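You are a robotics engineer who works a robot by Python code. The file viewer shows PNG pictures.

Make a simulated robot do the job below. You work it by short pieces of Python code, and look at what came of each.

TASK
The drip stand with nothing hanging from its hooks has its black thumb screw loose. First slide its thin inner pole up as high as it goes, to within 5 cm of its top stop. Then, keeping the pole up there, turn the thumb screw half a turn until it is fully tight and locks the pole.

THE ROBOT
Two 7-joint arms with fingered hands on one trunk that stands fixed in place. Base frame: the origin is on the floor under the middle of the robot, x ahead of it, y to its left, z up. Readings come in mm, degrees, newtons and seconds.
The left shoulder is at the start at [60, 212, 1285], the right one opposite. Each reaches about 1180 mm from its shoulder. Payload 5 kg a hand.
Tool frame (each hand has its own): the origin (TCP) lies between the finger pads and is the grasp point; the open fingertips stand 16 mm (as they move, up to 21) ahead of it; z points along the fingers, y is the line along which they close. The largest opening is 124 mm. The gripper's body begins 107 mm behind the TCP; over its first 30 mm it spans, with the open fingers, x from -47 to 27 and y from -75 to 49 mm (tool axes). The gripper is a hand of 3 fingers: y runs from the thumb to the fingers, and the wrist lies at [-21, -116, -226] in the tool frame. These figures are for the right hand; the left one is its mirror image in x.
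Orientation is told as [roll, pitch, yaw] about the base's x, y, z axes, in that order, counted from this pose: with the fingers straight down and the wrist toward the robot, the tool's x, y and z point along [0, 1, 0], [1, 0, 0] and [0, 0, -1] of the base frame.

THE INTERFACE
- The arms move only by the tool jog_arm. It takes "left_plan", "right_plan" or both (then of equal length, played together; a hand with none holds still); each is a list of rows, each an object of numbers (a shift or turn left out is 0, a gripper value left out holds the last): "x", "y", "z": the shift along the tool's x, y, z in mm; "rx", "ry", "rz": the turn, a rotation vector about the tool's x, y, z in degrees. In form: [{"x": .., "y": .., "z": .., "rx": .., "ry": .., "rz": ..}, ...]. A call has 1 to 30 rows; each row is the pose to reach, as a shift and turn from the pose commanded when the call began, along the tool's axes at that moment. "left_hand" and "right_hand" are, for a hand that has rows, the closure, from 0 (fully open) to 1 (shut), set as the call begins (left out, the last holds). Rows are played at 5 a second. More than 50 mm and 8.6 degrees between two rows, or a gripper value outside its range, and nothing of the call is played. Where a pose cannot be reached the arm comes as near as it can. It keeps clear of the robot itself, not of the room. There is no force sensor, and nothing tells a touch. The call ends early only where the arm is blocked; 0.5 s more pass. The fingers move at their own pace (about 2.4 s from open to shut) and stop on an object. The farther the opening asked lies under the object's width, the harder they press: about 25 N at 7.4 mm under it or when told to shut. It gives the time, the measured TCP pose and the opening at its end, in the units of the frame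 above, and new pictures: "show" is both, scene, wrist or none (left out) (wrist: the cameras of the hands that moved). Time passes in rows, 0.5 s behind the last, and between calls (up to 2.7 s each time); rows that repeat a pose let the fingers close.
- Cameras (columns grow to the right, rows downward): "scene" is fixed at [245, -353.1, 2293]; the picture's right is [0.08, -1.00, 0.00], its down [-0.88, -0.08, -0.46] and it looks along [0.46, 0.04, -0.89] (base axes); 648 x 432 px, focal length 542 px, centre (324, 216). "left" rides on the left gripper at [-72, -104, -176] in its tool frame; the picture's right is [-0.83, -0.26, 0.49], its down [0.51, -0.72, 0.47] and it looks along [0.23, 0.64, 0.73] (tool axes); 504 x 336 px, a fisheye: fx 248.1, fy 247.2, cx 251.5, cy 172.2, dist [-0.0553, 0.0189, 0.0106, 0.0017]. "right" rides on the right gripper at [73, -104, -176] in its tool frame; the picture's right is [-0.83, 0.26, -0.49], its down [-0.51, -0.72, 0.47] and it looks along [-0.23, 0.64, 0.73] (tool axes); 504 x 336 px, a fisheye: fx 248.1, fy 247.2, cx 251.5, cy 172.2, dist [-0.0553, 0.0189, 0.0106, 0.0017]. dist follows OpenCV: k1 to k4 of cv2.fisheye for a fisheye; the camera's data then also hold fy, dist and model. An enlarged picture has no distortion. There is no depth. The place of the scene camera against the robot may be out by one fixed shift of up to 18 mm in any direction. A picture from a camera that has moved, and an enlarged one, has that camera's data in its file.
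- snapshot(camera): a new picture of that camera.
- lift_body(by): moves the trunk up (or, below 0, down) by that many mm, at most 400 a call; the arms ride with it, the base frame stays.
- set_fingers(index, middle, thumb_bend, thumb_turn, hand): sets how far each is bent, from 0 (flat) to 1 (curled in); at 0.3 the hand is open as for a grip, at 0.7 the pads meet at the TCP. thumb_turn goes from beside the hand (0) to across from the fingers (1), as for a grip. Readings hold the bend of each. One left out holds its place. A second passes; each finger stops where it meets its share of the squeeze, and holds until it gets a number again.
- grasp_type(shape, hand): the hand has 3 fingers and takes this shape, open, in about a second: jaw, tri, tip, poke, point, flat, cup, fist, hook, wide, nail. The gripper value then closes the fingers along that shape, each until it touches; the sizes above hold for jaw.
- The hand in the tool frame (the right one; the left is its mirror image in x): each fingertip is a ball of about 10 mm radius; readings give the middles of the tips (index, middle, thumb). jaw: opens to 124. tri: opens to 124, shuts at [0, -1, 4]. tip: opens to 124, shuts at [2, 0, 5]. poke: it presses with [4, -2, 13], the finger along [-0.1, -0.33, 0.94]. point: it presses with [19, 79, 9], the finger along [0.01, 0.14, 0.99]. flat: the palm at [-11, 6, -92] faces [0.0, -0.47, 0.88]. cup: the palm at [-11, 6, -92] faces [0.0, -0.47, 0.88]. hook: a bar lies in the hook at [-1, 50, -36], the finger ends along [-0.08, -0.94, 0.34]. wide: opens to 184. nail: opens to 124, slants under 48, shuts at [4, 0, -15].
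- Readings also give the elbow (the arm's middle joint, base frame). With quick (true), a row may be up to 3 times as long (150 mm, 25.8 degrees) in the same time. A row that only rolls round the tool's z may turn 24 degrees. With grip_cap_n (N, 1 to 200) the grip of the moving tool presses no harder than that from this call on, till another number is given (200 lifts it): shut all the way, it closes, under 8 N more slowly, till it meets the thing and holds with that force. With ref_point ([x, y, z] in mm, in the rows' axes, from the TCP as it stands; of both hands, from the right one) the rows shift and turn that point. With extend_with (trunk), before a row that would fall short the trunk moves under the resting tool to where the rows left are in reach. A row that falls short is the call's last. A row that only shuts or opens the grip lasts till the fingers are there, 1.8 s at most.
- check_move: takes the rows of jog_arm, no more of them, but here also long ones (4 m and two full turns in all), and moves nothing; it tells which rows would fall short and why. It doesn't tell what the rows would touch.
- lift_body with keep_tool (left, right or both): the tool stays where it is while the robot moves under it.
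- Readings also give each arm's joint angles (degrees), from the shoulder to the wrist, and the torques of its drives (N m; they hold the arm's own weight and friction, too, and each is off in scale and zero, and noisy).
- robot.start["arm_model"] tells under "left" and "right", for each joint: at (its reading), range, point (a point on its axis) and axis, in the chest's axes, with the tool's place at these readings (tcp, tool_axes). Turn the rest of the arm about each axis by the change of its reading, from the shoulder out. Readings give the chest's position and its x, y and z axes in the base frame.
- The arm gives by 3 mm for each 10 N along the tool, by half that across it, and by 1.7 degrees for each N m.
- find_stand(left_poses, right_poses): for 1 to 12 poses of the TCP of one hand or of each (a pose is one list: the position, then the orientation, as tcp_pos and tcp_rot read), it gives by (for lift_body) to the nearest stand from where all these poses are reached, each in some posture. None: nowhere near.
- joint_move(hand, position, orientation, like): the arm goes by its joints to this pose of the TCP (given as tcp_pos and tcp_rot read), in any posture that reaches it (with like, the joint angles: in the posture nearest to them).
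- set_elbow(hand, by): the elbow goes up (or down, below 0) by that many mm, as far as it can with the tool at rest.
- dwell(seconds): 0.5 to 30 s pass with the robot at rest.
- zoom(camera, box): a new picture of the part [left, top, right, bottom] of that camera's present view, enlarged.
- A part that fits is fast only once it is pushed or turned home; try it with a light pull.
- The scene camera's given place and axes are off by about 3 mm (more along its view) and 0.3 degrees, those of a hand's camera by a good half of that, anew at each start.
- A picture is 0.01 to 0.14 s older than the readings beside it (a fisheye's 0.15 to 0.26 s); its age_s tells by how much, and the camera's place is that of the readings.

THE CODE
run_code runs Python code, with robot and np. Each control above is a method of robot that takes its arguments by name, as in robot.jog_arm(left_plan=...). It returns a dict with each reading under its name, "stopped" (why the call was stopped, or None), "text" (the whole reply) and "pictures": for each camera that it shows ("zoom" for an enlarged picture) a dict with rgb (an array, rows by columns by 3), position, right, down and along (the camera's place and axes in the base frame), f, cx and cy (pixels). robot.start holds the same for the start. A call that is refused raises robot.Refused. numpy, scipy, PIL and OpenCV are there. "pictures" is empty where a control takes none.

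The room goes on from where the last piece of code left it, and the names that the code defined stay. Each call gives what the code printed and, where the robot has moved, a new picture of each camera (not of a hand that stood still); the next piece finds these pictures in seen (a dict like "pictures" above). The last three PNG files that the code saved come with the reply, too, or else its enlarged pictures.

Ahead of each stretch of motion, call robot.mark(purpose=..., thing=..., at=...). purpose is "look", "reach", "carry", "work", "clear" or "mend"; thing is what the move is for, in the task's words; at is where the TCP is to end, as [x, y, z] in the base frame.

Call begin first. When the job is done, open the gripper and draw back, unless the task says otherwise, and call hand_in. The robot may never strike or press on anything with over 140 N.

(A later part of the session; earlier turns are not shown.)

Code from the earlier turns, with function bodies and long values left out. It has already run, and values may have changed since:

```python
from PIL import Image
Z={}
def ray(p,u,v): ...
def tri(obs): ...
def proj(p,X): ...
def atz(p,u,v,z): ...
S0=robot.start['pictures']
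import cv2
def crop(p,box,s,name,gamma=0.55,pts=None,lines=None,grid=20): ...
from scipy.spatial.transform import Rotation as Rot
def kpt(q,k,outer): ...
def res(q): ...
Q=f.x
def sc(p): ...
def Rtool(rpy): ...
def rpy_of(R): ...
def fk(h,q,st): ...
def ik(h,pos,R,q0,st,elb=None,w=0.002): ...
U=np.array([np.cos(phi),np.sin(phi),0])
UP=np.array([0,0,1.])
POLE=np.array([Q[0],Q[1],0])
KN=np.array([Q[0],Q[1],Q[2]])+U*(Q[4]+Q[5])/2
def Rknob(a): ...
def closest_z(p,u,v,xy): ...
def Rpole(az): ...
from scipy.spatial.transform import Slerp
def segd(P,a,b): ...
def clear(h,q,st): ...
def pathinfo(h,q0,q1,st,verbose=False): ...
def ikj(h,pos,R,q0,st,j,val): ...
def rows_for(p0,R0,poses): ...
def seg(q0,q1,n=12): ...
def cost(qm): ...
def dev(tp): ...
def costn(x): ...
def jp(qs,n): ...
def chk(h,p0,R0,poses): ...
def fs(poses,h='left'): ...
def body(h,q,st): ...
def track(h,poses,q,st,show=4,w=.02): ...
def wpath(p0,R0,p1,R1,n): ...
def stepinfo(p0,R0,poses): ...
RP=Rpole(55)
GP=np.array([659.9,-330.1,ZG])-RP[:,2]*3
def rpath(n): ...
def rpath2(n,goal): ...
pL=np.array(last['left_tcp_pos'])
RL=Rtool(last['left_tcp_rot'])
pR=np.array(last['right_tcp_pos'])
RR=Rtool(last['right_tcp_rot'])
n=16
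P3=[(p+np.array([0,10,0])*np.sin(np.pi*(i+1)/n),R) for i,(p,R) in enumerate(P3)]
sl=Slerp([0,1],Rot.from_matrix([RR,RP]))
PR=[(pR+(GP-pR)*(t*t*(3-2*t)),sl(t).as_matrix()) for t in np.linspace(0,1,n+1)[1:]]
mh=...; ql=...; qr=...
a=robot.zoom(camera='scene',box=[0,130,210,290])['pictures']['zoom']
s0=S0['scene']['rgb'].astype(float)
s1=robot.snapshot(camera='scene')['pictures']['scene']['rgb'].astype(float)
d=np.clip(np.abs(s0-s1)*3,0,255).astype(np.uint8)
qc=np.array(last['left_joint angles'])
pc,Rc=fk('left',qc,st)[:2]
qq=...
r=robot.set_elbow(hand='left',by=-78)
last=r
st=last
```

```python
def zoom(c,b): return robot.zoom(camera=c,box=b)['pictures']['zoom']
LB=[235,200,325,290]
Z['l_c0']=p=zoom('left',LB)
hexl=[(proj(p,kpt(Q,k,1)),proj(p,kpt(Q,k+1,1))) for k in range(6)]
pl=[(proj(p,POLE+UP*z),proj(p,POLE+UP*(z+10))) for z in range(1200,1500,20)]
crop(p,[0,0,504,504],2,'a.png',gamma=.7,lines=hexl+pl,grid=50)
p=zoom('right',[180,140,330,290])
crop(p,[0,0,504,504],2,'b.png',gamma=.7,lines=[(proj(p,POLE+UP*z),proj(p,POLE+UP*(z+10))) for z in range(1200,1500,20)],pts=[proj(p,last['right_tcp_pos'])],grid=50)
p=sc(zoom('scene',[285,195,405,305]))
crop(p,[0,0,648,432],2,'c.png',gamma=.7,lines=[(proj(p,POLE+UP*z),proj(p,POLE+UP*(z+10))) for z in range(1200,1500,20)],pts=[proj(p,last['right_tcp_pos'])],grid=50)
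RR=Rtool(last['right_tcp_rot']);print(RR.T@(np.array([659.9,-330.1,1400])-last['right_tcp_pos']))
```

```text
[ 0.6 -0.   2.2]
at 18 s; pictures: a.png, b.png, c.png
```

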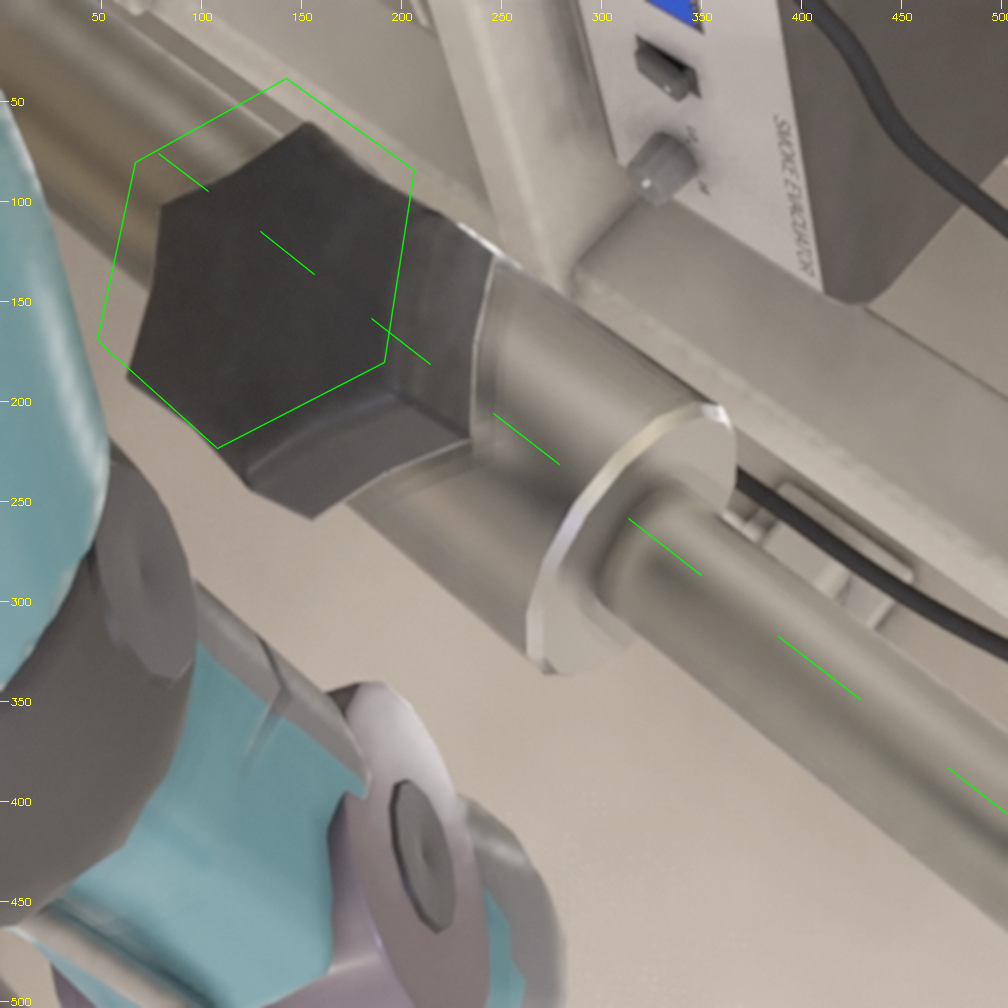

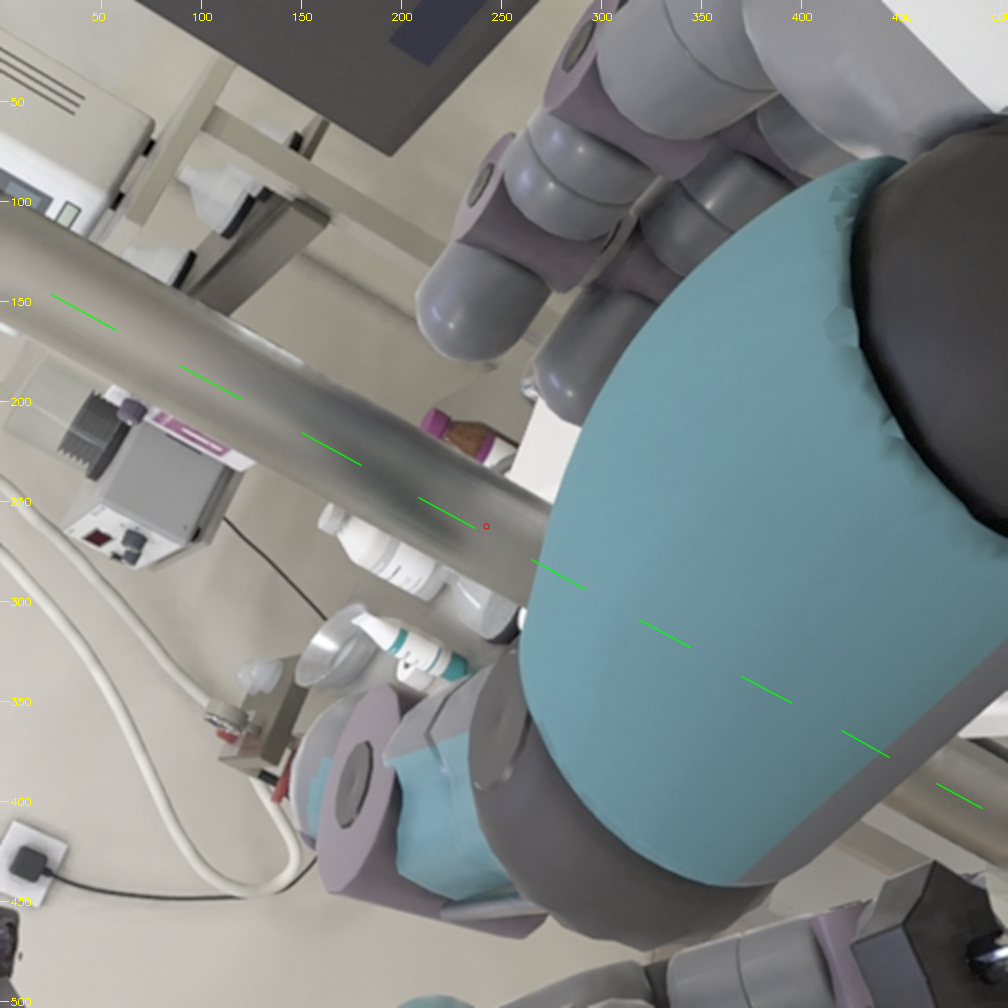

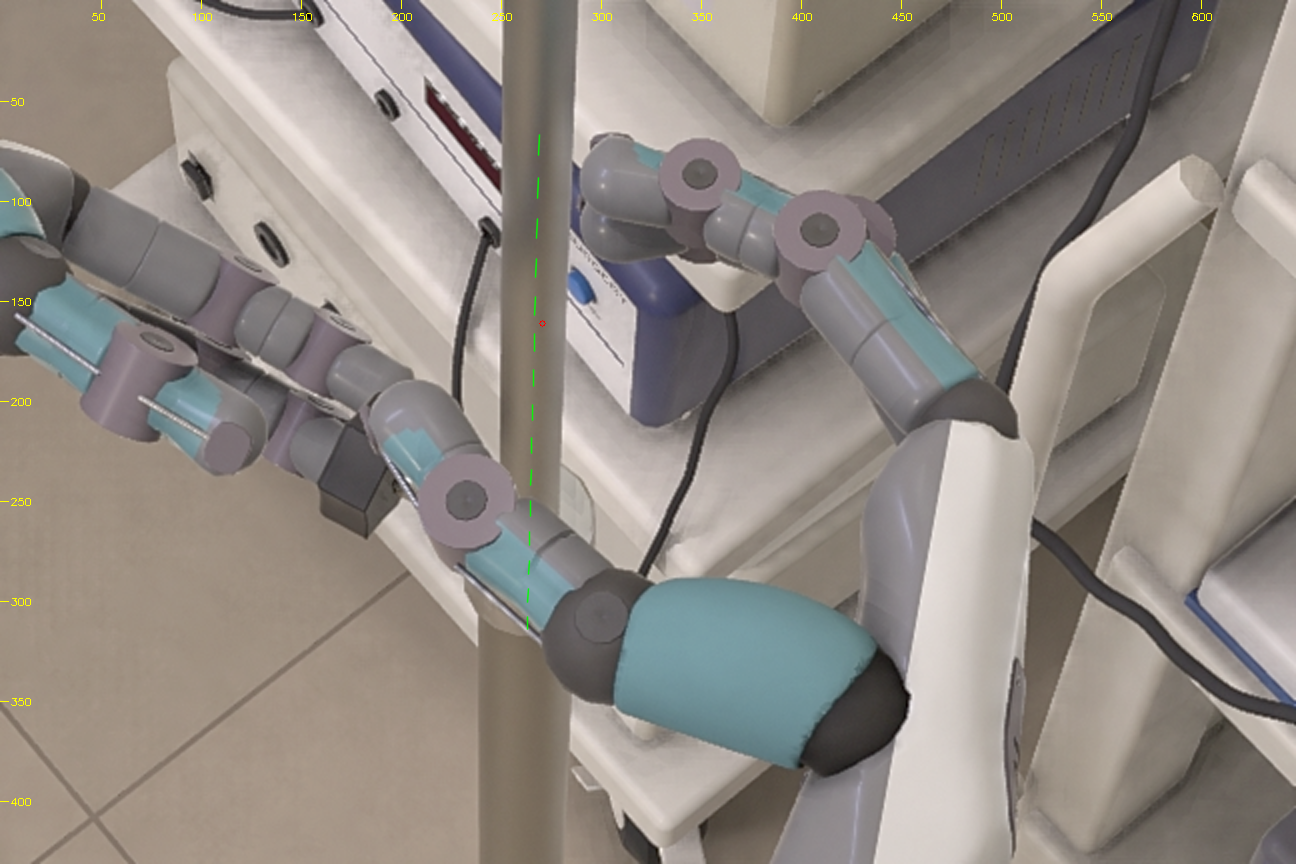

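```python
def gray(p): return cv2.cvtColor(p['rgb'],cv2.COLOR_RGB2GRAY).astype(np.float32)
def knobc(p):
    g=cv2.GaussianBlur(gray(p),(0,0),2);m=(g<62).astype(np.uint8);m=cv2.morphologyEx(m,cv2.MORPH_OPEN,np.ones((25,25),np.uint8))
    n,l,s,c=cv2.connectedComponentsWithStats(m);ok=[i for i in range(1,n) if s[i,4]>6000 and c[i,0]>85]
    return [(c[i].round(1),int(s[i,4])) for i in ok]
print(knobc(Z['l_c0']))
robot.mark(purpose='reach',thing='thin inner pole',at=[float(v) for v in GP])
r=robot.jog_arm(right_plan=[{'z':0.0}],right_hand=1.0,grip_cap_n=20)
for k in('right_tcp_pos','right_opening','right_fingertips','right_joint torques','stopped'): print(k,r[k])
log=[r]
if r['right_opening']<20 and r['right_opening']>9:
    robot.mark(purpose='work',thing='thin inner pole',at=[float(v) for v in GP+UP*120])
    RR=Rtool(r['right_tcp_rot']);pR=np.array(r['right_tcp_pos'])
    r=robot.jog_arm(right_plan=rows_for(pR,RR,[(pR+UP*d,RR) for d in (4,14,30,50,72,92,108,120)]))
    log.append(r);print(r['text'])
last=r;st=r
p=zoom('left',LB);print(knobc(p))
t=sc(zoom('scene',[220,0,460,160]));print('top expected',proj(t,POLE+UP*(1771+120)))
```

```text
[(array([450.8,  55.7]), 11212), (array([153.2, 159.6]), 22908)]
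right_tcp_pos [659.8, -330.7, 1400.1]
right_opening 8.4
right_fingertips [[8.4, 11.9, 4.4], [-14.9, 13.1, 5.2], [0.3, -13.8, 3.2]]
right_joint torques [21.95, 21.55, 13.55, -2.06, -0.59, 1.44, 0.31]
stopped None
[(array([152.3, 158.9]), 21255)]
top expected (np.float64(311.6700958986407), np.float64(78.34305521089823))
at 21 s; pictures: scene, right, 078_zoom.png, 079_zoom.png
```

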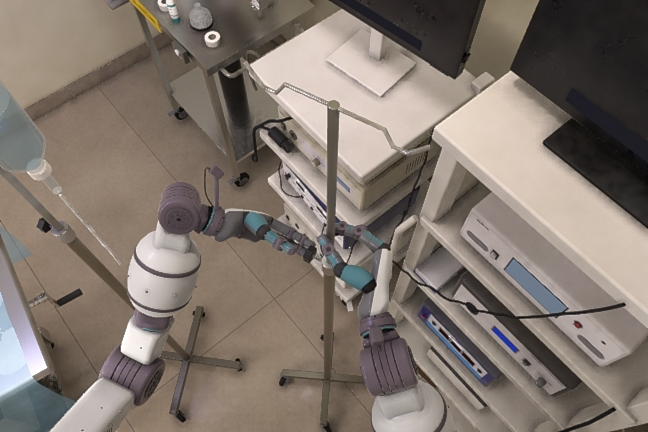

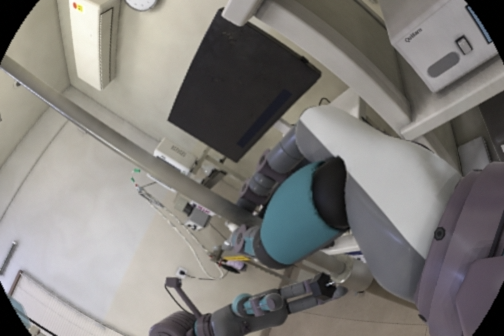

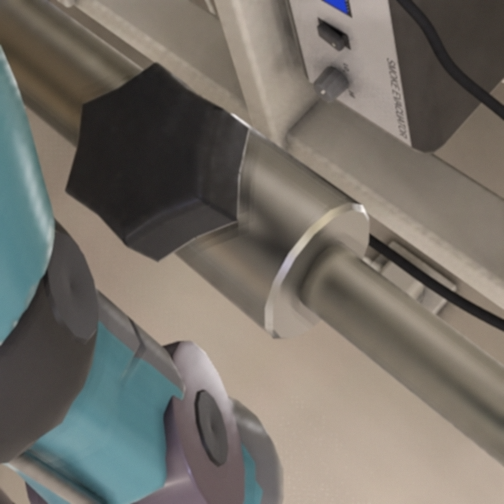

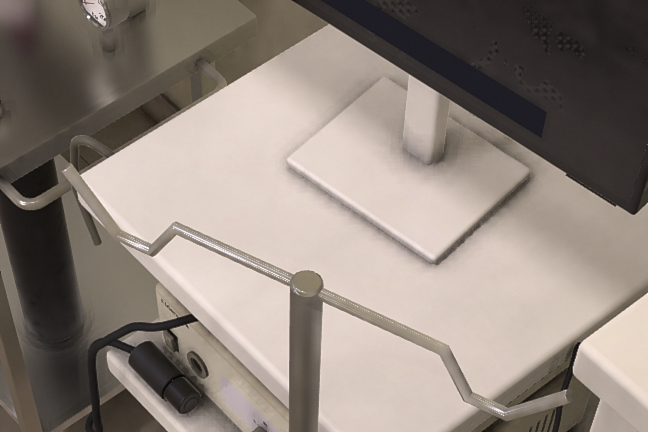

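```python
print(last['text'])
p=zoom('right',[205,170,305,270]);crop(p,[0,0,504,504],2,'a.png',gamma=.7,grid=50)
p=sc(zoom('scene',[295,210,403,282]));crop(p,[0,0,648,432],2,'b.png',gamma=.7,grid=50,pts=[proj(p,POLE+UP*1400)])
p=zoom('left',[340,240,440,336]);crop(p,[0,0,504,504],2,'c.png',gamma=.7,grid=50)
```

```text
clock: 20.8
left_tcp_pos: [689.1, -264.8, 1259.4]
left_tcp_rot: [-90.6, 60.0, -25.7]
left_opening: 103.5
left_shape: jaw
left_bend: [0.36, 0.36, 0.37, 0.98]
left_fingertips: [[-8.2, 62.6, 4.5], [14.5, 61.8, 4.8], [-0.1, -62.9, 3.2]]
left_joint angles: [74.6, -11.9, -16.7, 89.8, 63.5, -101.8, 108.5]
left_joint torques: [41.89, -7.29, 2.66, 13.75, 0.49, 1.6, -0.05]
left_elbow: [446.1, 104.1, 1023.8]
right_tcp_pos: [659.8, -330.7, 1400.1]
right_tcp_rot: [90.3, 0.1, -35.2]
right_opening: 8.4
right_shape: jaw
right_bend: [0.69, 0.68, 0.67, 1.0]
right_fingertips: [[8.4, 11.9, 4.4], [-14.9, 13.1, 5.2], [0.3, -13.8, 3.2]]
right_joint angles: [44.9, 51.6, 15.3, 130.4, 56.2, -55.3, 105.8]
right_joint torques: [21.95, 21.55, 13.55, -2.06, -0.59, 1.44, 0.31]
right_elbow: [199.1, -592.3, 1027.9]
right joints allow a turn about the tool's z of: [110.0, -360.0]
trunk travel left (down, up): [-475.0, 88.0]
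chest position: [40.6, 0.9, 1292.9]
chest axes: [[0.921, -0.0002, -0.3896], [0.0, 1.0, -0.0005], [0.3896, 0.0005, 0.921]]
at 21 s; pictures: a.png, b.png, c.png
```

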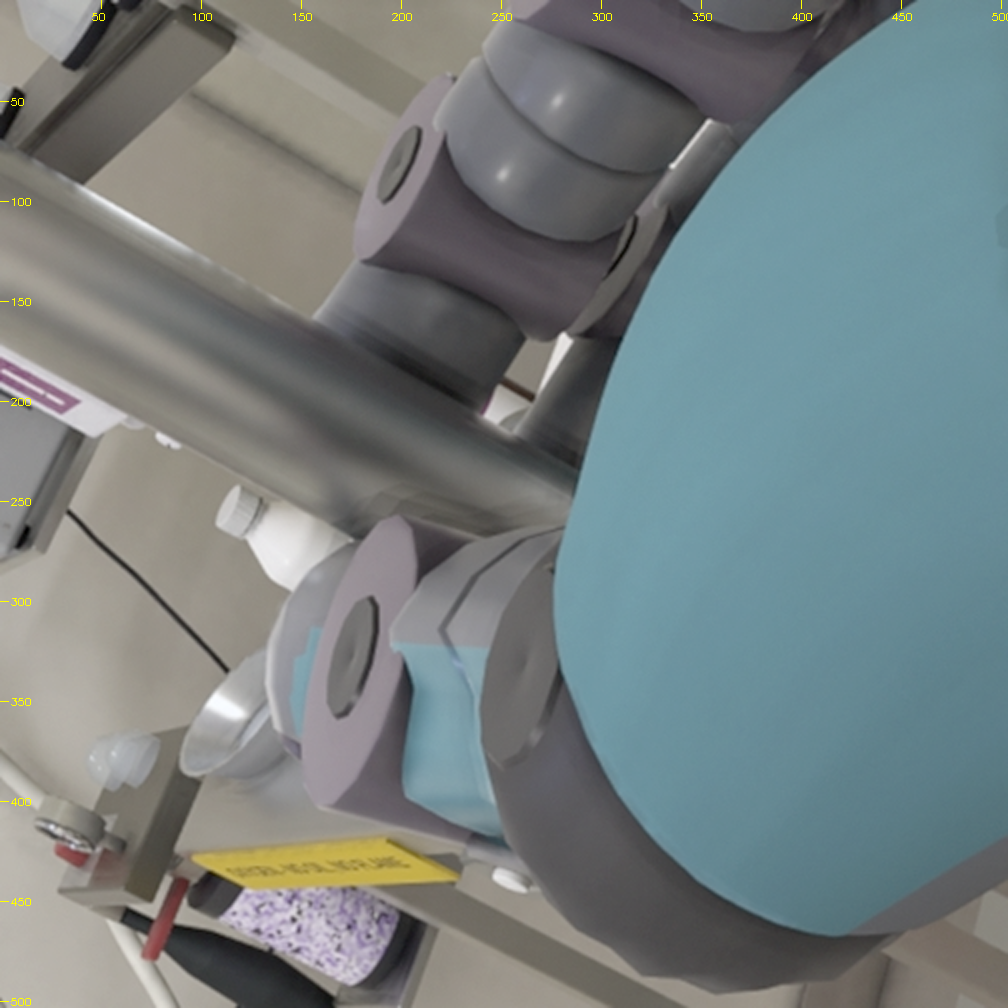

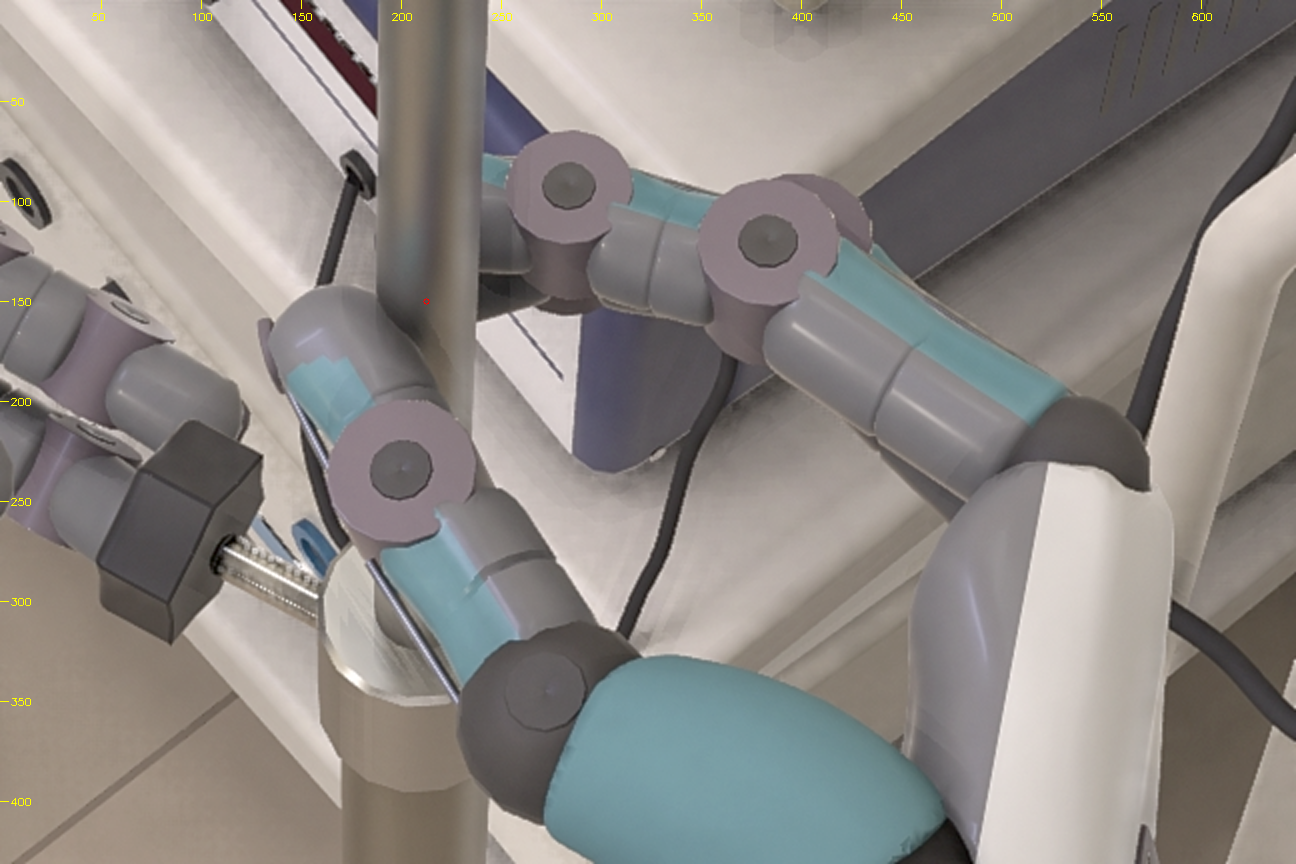

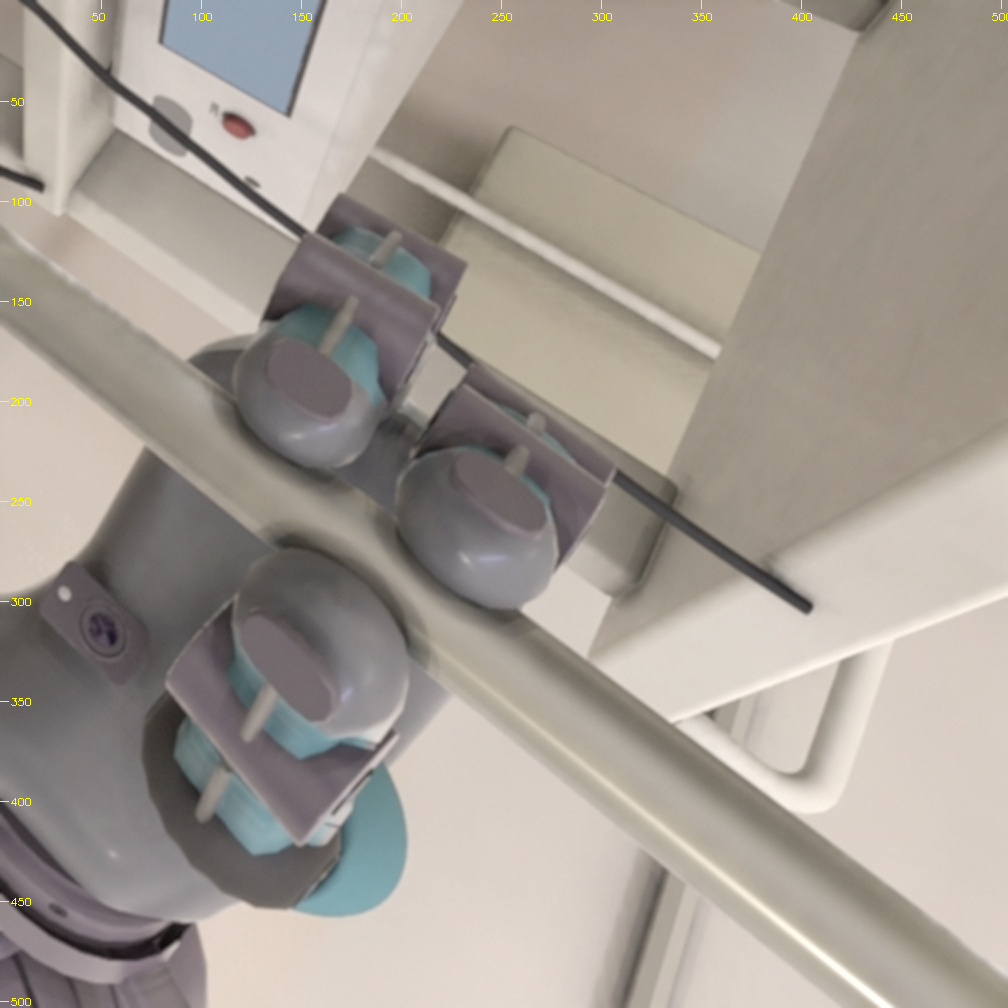

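```python
robot.mark(purpose='work',thing='thin inner pole',at=[float(v) for v in GP+UP*120])
RR=Rtool(last['right_tcp_rot']);pR=np.array(last['right_tcp_pos'])
r=robot.jog_arm(right_plan=rows_for(pR,RP,[(pR+UP*d,RP) for d in (4,14,30,50,72,92,108,120)]))
log.append(r);print(r['text'])
last=r;st=r
p=zoom('left',LB);print(knobc(p))
t=sc(zoom('scene',[220,0,460,160]));print('top expected',proj(t,POLE+UP*(1771+120)))
```

```text
clock: 22.8
left_tcp_pos: [690.9, -265.6, 1258.4]
left_tcp_rot: [-90.7, 60.0, -25.7]
left_opening: 103.5
left_shape: jaw
left_bend: [0.36, 0.36, 0.37, 0.98]
left_fingertips: [[-8.2, 62.6, 4.5], [14.5, 61.8, 4.8], [-0.1, -62.9, 3.2]]
left_joint angles: [74.6, -11.9, -16.7, 89.8, 63.5, -101.8, 108.6]
left_joint torques: [42.43, -7.17, 2.39, 13.4, 0.51, 1.45, -0.09]
left_elbow: [446.1, 104.1, 1023.8]
right_tcp_pos: [661.5, -332.2, 1518.0]
right_tcp_rot: [90.0, 0.4, -35.0]
right_opening: 0.0
right_shape: jaw
right_bend: [0.71, 0.72, 0.71, 1.0]
right_fingertips: [[9.8, 4.9, 3.6], [-14.1, 4.6, 2.7], [-0.9, -6.3, 2.3]]
right_joint angles: [66.6, 57.9, 5.2, 124.4, 61.6, -62.6, 110.9]
right_joint torques: [28.64, 20.17, 13.07, -3.59, -0.96, 2.63, 0.41]
right_elbow: [258.5, -617.5, 1126.6]
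right joints allow a turn about the tool's z of: [90.0, -360.0]
trunk travel left (down, up): [-475.0, 88.0]
chest position: [42.5, 0.1, 1292.3]
chest axes: [[0.9207, 0.0, -0.3903], [0.0, 1.0, -0.0001], [0.3903, 0.0001, 0.9207]]
[(array([455.6,  59.4]), 10184), (array([200.9, 166.9]), 18943)]
top expected (np.float64(311.6700958986407), np.float64(78.34305521089823))
at 23 s; pictures: scene, right, 085_zoom.png, 086_zoom.png
```

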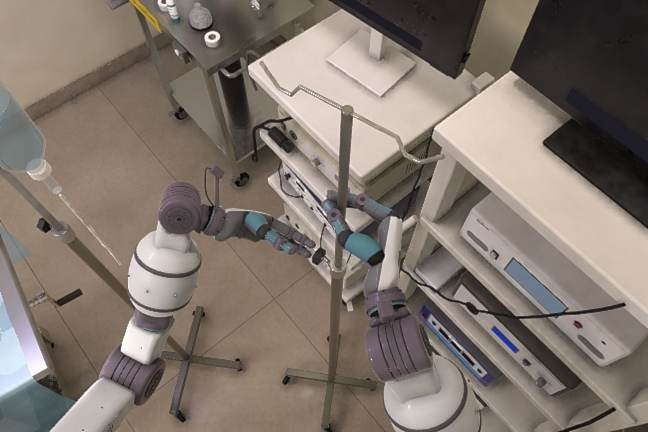

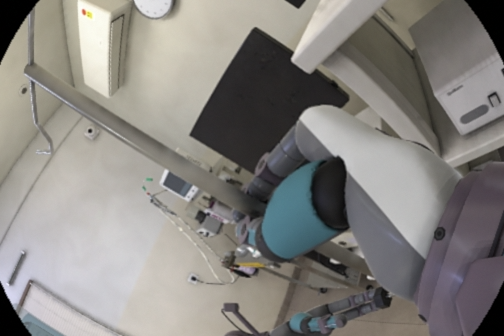

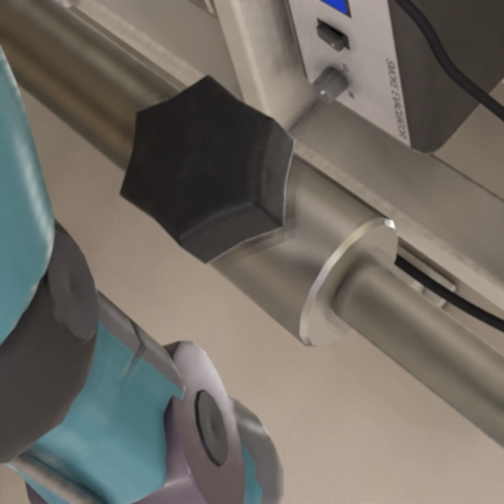

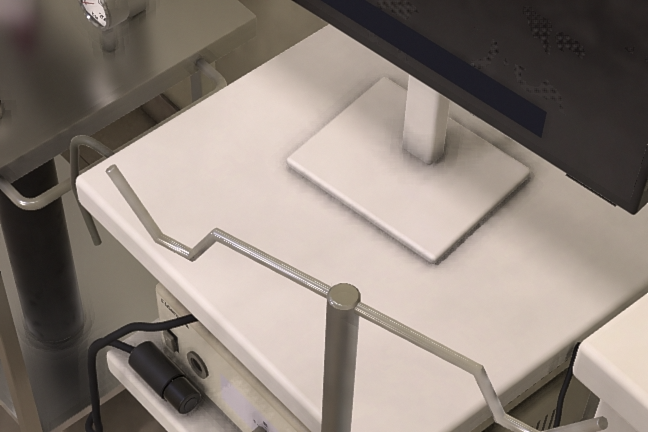

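```python
p=zoom('right',[205,170,305,270]);crop(p,[0,0,504,504],2,'a.png',gamma=.7,grid=50);Z['r_g']=p
p=sc(zoom('scene',[300,170,420,290]));crop(p,[0,0,648,432],2,'b.png',gamma=.7,grid=50,pts=[proj(p,last['right_tcp_pos'])]);Z['s_g']=p
p=sc(zoom('scene',[240,312,420,432]));Z['s_base2']=p
Image.fromarray(np.vstack([Z['s_base']['rgb'],p['rgb']])).save('c.png')
print('top',atz(t,343,296,1771), atz(sc(Z['s_top']),306,175,1771))
print('top tri',tri([(t,343,296),(seen['right'],29,70)]))
```

```text
top [ 653.3 -347.  1771. ] [ 659.3 -329.8 1771. ]
top tri (array([ 650.8, -347.6, 1774.4]), [0.6, 0.6])
at 23 s; pictures: a.png, b.png, c.png
```

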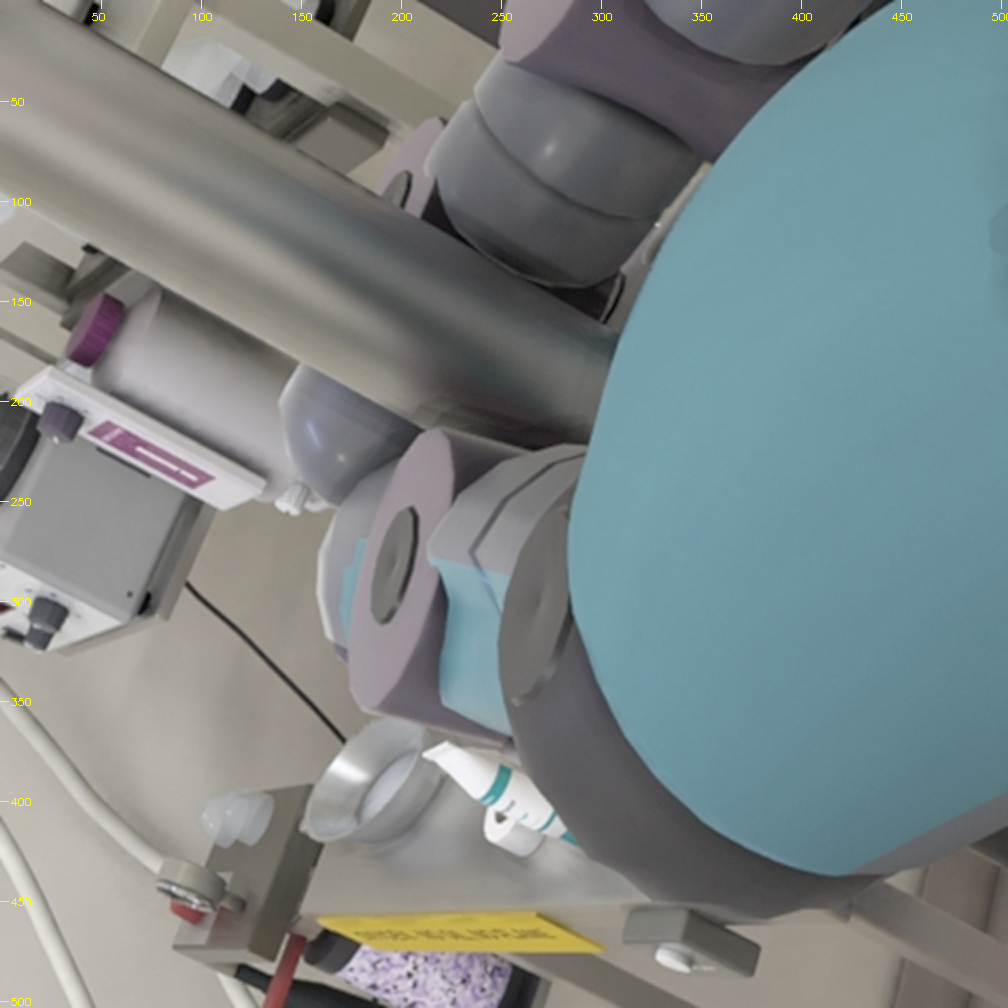

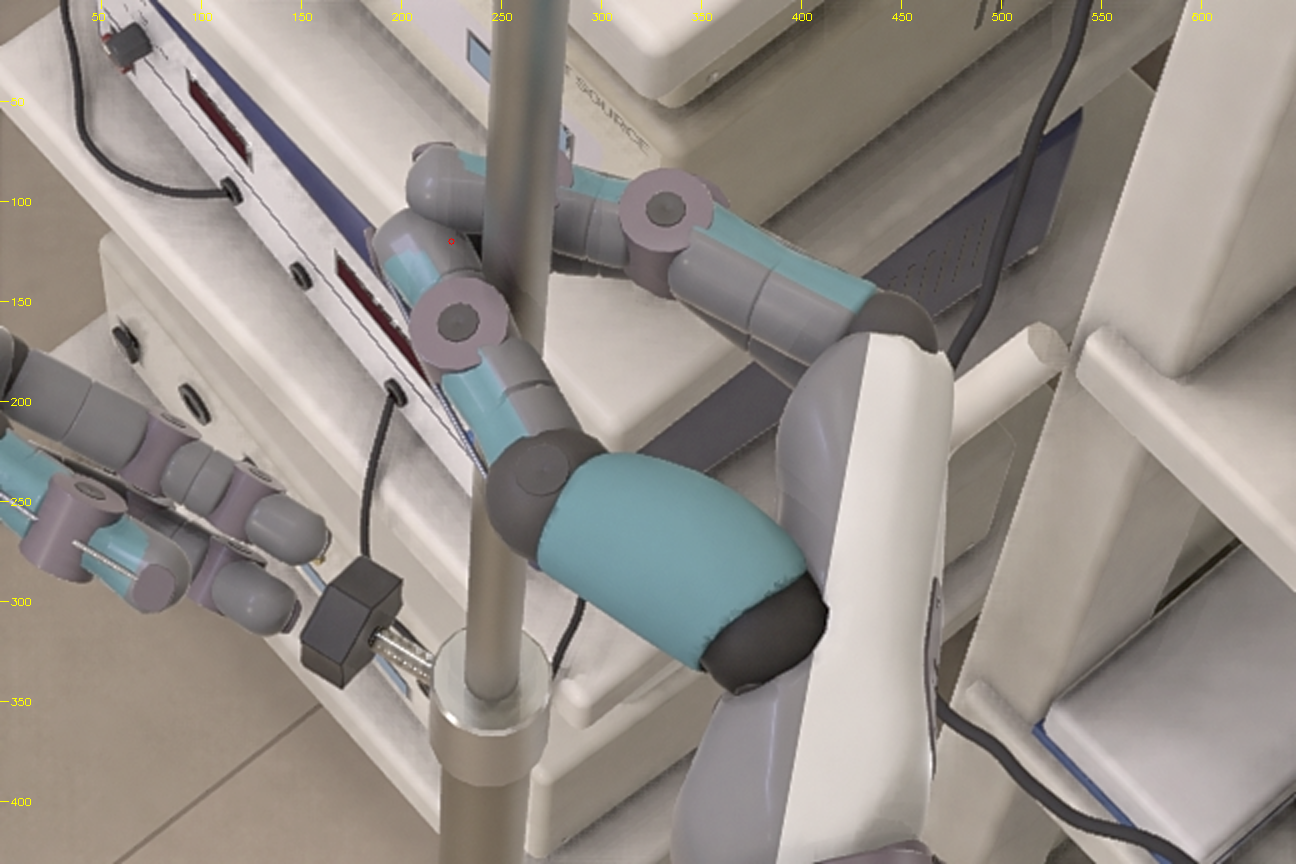

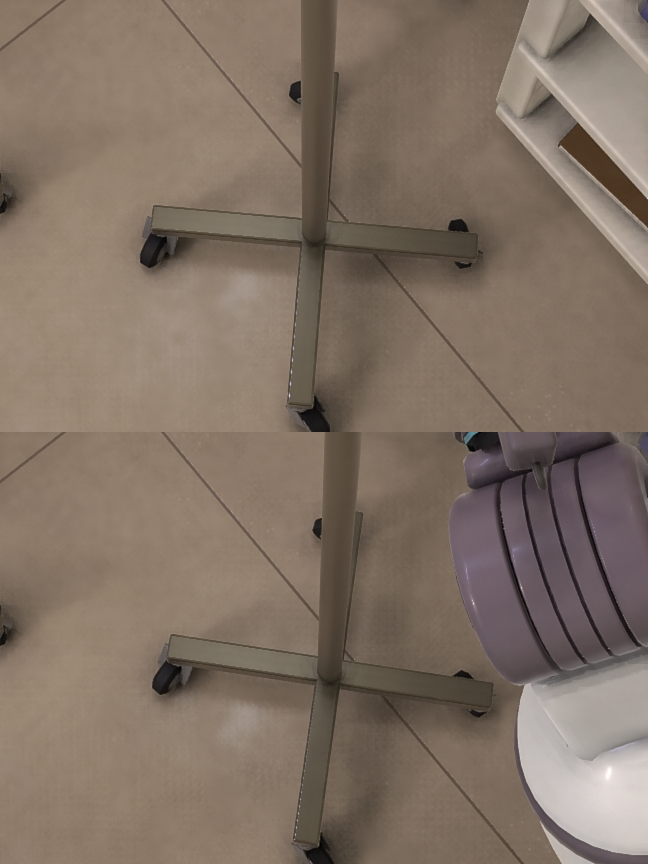

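```python
pR=np.array(last['right_tcp_pos']);RR=Rtool(last['right_tcp_rot'])
def intool(p,u,v,x): return RR.T@(atz(p,u,v,pR[2]+x)-pR)
p=Z['s_g']
for n,uv,x in [('tip idx',(219,91),10),('PIP',(333,104),21),('MCP',(443,168),12),('thumb tip',(203,124),0),('thumb IP',(229,161),13),('thumb MP',(272,234),14),('palm a',(392,200),5),('palm b',(388,240),0),('thumb base',(385,315),5),('pole',(258,130),0)]:
    print(n,intool(p,*uv,x))
print('collar',atz(p,246.5,338,1278))
print('base',atz(Z['s_base2'],328,243,100),atz(sc(Z['s_base']),313,237,100))
for b,pts in [(sc(Z['s_base']),[(154,206),(477,233)]),(Z['s_base2'],[(171,203),(493,251)])]:
    a,c=[atz(b,*q,100) for q in pts];print(np.degrees(np.arctan2(*(a-c)[[1,0]])))
print(robot.start['text'][-600:])
import inspect
print([m for m in dir(robot) if not m.startswith('_')])
```

```text
tip idx [10.   5.3  8.2]
PIP [ 21.2  27.7 -38.9]
MCP [ 12.3  37.7 -93.6]
thumb tip [-0.1 -8.2  6.4]
thumb IP [ 12.9 -20.8 -19. ]
thumb MP [ 13.7 -36.9 -56.3]
palm a [  5.1  13.8 -84.2]
palm b [ -0.   -0.7 -93.6]
thumb base [   4.8  -32.2 -115.3]
pole [  0.    5.5 -14.8]
collar [ 655.1 -348.1 1278. ]
base [ 651.3 -347.1  100. ] [ 656.3 -330.2  100. ]
90.1858241654994
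86.56464696879802
0.29]
left_elbow: [366.9, 389.3, 1604.6]
right_tcp_pos: [465.2, -636.8, 1681.7]
right_tcp_rot: [0.0, -0.1, -0.1]
right_opening: 123.8
right_shape: jaw
right_bend: [0.3, 0.3, 0.3, 0.97]
right_fingertips: [[8.6, 70.9, 4.2], [-16.0, 71.7, 4.8], [-0.2, -72.5, 1.6]]
right_joint angles: [24.4, 122.2, 43.0, 63.9, 112.3, -103.2, -2.7]
right_joint torques: [12.41, 31.45, 11.58, -8.28, 0.38, 1.32, 0.49]
right_elbow: [78.6, -604.8, 1561.3]
trunk travel left (down, up): [-475.0, 88.0]
chest position: [41.1, 0.8, 1292.5]
chest axes: [[0.9209, 0.0002, -0.3898], [-0.0002, 1.0, 0.0], [0.3898, 0.0001, 0.9209]]
['Refused', 'start']
at 23 s; pictures: none, as the robot has not moved
```

```python
POLE0=POLE.copy();POLE=np.array([654.,-347.7,0])
print(RR.T@(POLE+UP*pR[2]-pR))
robot.mark(purpose='mend',thing='thin inner pole',at=[float(v) for v in POLE+UP*1425-RP@[0,15,-74]])
g=POLE+UP*1425-RP@np.array([0,6,-17])
pl=[(pR+(g-pR)*s,RP) for s in (0,0.03,.12,.28,.5,.72,.9,1)]
r=robot.jog_arm(right_plan=rows_for(pR,RR,pl),right_hand=0.1,grip_cap_n=200)
print(r['right_tcp_pos'],r['right_opening'],r['stopped'])
r=robot.grasp_type(shape='hook',hand='right')
print(r['text']);last=r;st=r
p=sc(zoom('scene',[290,190,420,310]));crop(p,[0,0,648,432],2,'b.png',gamma=.7,grid=50,pts=[proj(p,last['right_tcp_pos'])]);Z['s_g']=p
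```

```text
[  0.    2.7 -17. ]
[656.2, -331.1, 1425.8] 89.5 None
clock: 26.6
left_tcp_pos: [690.1, -266.0, 1258.3]
left_tcp_rot: [-90.6, 60.0, -25.7]
left_opening: 103.5
left_shape: jaw
left_bend: [0.36, 0.36, 0.37, 0.98]
left_fingertips: [[-8.2, 62.6, 4.5], [14.5, 61.8, 4.8], [-0.1, -62.9, 3.2]]
left_joint angles: [74.8, -11.9, -16.7, 89.9, 63.5, -101.9, 108.6]
left_joint torques: [42.05, -7.05, 2.29, 12.44, 0.65, 1.59, -0.19]
left_elbow: [446.4, 102.9, 1022.5]
right_tcp_pos: [656.4, -331.3, 1425.5]
right_tcp_rot: [90.0, -0.4, -35.0]
right_opening: 39.9
right_shape: hook
right_bend: [0.57, 0.47, 0.75, 0.14]
right_fingertips: [[11.8, 44.1, -18.2], [-15.2, 51.6, -8.9], [62.2, 60.1, -52.8]]
right_joint angles: [49.0, 53.9, 14.0, 129.7, 57.7, -56.7, 107.2]
right_joint torques: [24.82, 22.11, 11.5, -1.78, -0.56, 2.12, 0.17]
right_elbow: [213.0, -601.9, 1053.7]
trunk travel left (down, up): [-475.0, 88.0]
chest position: [40.8, 0.3, 1293.4]
chest axes: [[0.9202, 0.0001, -0.3914], [0.0, 1.0, 0.0002], [0.3914, -0.0002, 0.9202]]
at 27 s; pictures: scene, right, b.png
```

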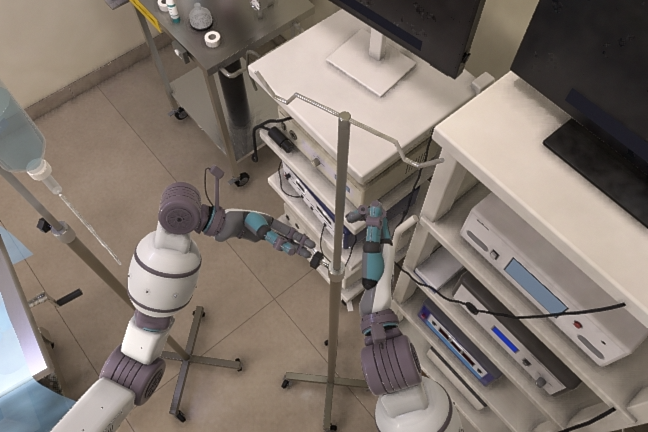

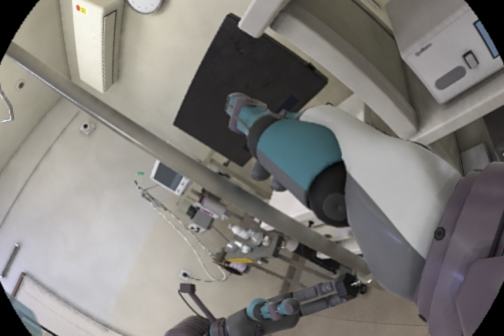

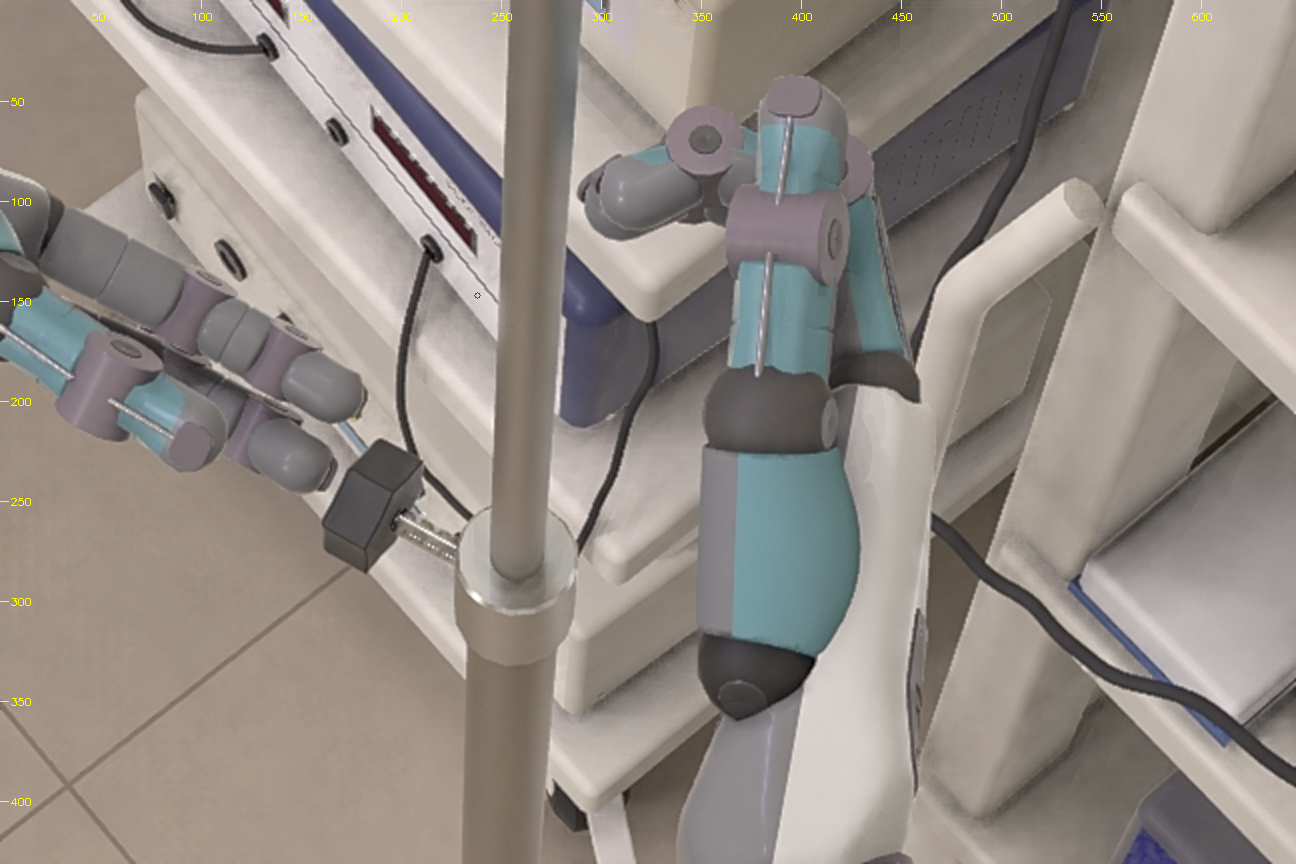

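```python
pR=np.array(last['right_tcp_pos']);RR=Rtool(last['right_tcp_rot'])
p=zoom('right',[200,80,400,280]);Z['r_h']=p
ls=[]
for y,z in [(15,-74),(30,-55),(50,-36)]:
    ls.append((proj(p,pR+RR@[-40,y,z]),proj(p,pR+RR@[75,y,z])))
crop(p,[0,0,504,504],2,'a.png',gamma=.7,grid=50,lines=ls,pts=[proj(p,pR+RR@np.array(f)) for f in last['right_fingertips']])
p=zoom('left',[340,200,480,336]);Z['l_h']=p
ls=[]
for y,z in [(15,-74),(30,-55),(50,-36)]:
    ls.append((proj(p,pR+RR@[-40,y,z]),proj(p,pR+RR@[75,y,z])))
crop(p,[0,0,504,504],2,'b.png',gamma=.7,grid=50,lines=ls,pts=[proj(p,pR+RR@np.array(f)) for f in last['right_fingertips']])
p=Z['s_g']
for n,uv,xs in [('thumb tip',(400,60),[62]),('IP',(395,118),[55,62]),('MP',(385,205),[42,50]),('MP edge',(352,205),[42,50]),('meta edge',(348,300),[25,35]),('base',(378,335),[20,30]),('idx DIP',(352,68),[23]),('idx tip',(320,95),[12]),('MCP',(437,195),[12])]:
    print(n,[intool(p,*uv,x) for x in xs])
print('collar',atz(p,258.5,277,1278), RR.T@(atz(p,258.5,277,1278)-pR))
```

```text
thumb tip [array([ 61.6,  60.8, -48.4])]
IP [array([ 54.7,  38. , -63.5]), array([ 61.8,  34.9, -65.2])]
MP [array([ 42. ,   4.8, -84.4]), array([ 50. ,   1.6, -86.1])]
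MP edge [array([ 42. ,  -5.1, -72.6]), array([ 50.1,  -8.2, -74.4])]
meta edge [array([ 25.3, -37.7, -96.9]), array([ 35.3, -41.1, -98.9])]
base [array([  20.3,  -40.7, -117.3]), array([  30.3,  -44.1, -119. ])]
idx DIP [array([ 22.6,  60.7, -22.6])]
idx tip [array([ 11.7,  43.6, -16.7])]
MCP [array([ 11.7,  37.1, -94. ])]
collar [ 648.2 -345.2 1278. ] [-147.5    0.2  -16.1]
at 27 s; pictures: a.png, b.png
```

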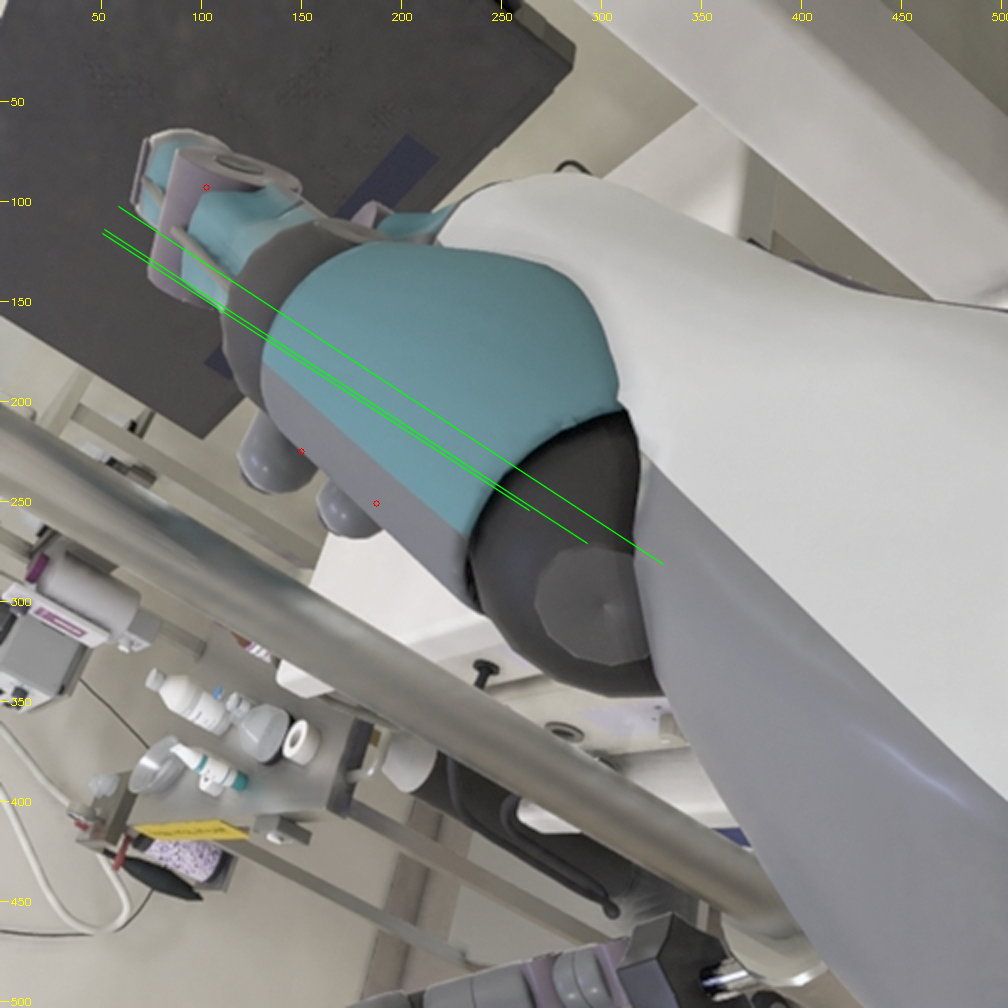

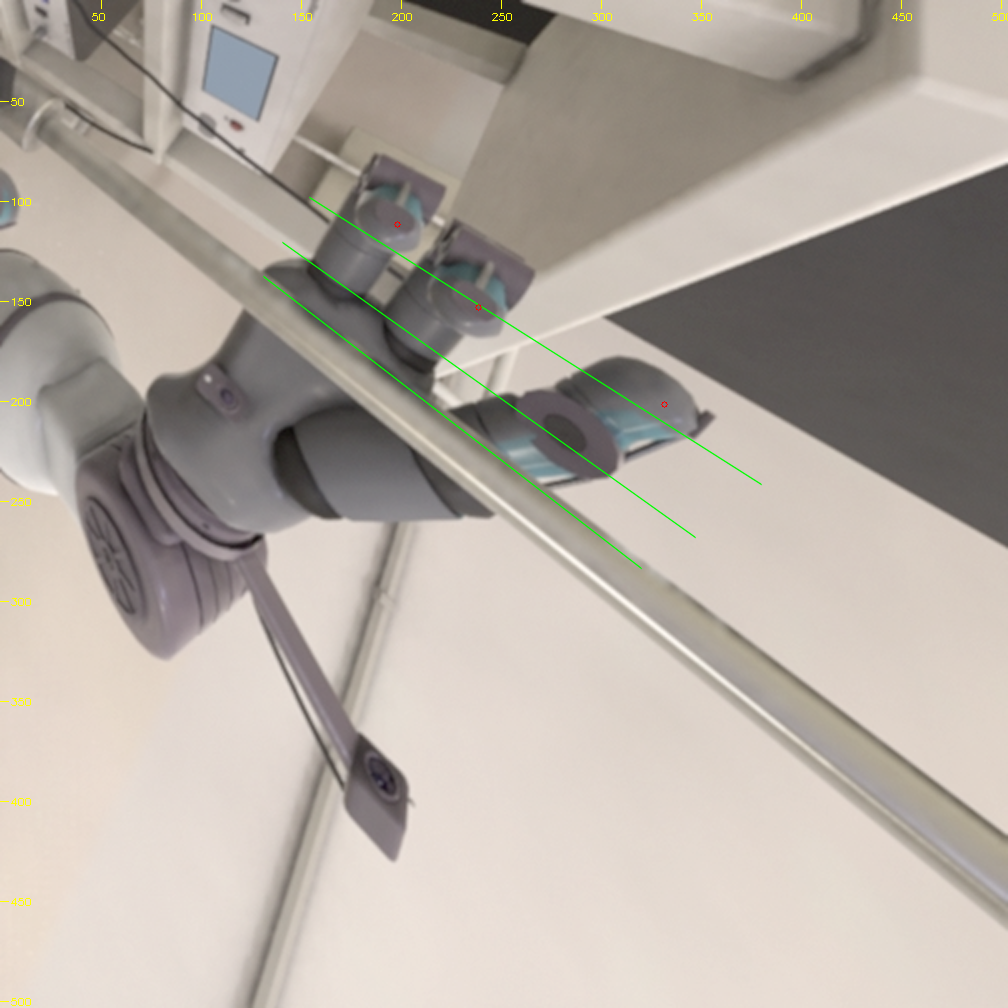

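```python
robot.mark(purpose='reach',thing='thin inner pole',at=[float(v) for v in np.array([648,-345,1425])-RP@[0,15,-74]])
r=robot.set_fingers(hand='right',thumb_turn=0.0,thumb_bend=0.3)
for k in('right_tcp_pos','right_bend','right_fingertips'): print(k,r[k])
last=r;st=r
pR=np.array(last['right_tcp_pos']);RR=Rtool(last['right_tcp_rot'])
p=sc(zoom('scene',[290,190,420,310]));Z['s_g']=p
ls=[(proj(p,pR+RR@[-40,15,-74]),proj(p,pR+RR@[90,15,-74]))]
crop(p,[0,0,648,432],2,'b.png',gamma=.7,grid=50,pts=[proj(p,pR+RR@np.array(f)) for f in last['right_fingertips']],lines=ls)
p=zoom('right',[200,80,400,280]);Z['r_h']=p
ls=[(proj(p,pR+RR@[-40,15,-74]),proj(p,pR+RR@[90,15,-74]))]
crop(p,[0,0,504,504],2,'a.png',gamma=.7,grid=50,lines=ls,pts=[proj(p,pR+RR@np.array(f)) for f in last['right_fingertips']])
```

```text
right_tcp_pos [656.2, -330.9, 1425.8]
right_bend [0.59, 0.52, 0.32, 0.01]
right_fingertips [[11.9, 41.6, -19.8], [-14.9, 46.7, -11.9], [118.6, 12.9, -76.2]]
at 28 s; pictures: scene, right, b.png, a.png
```

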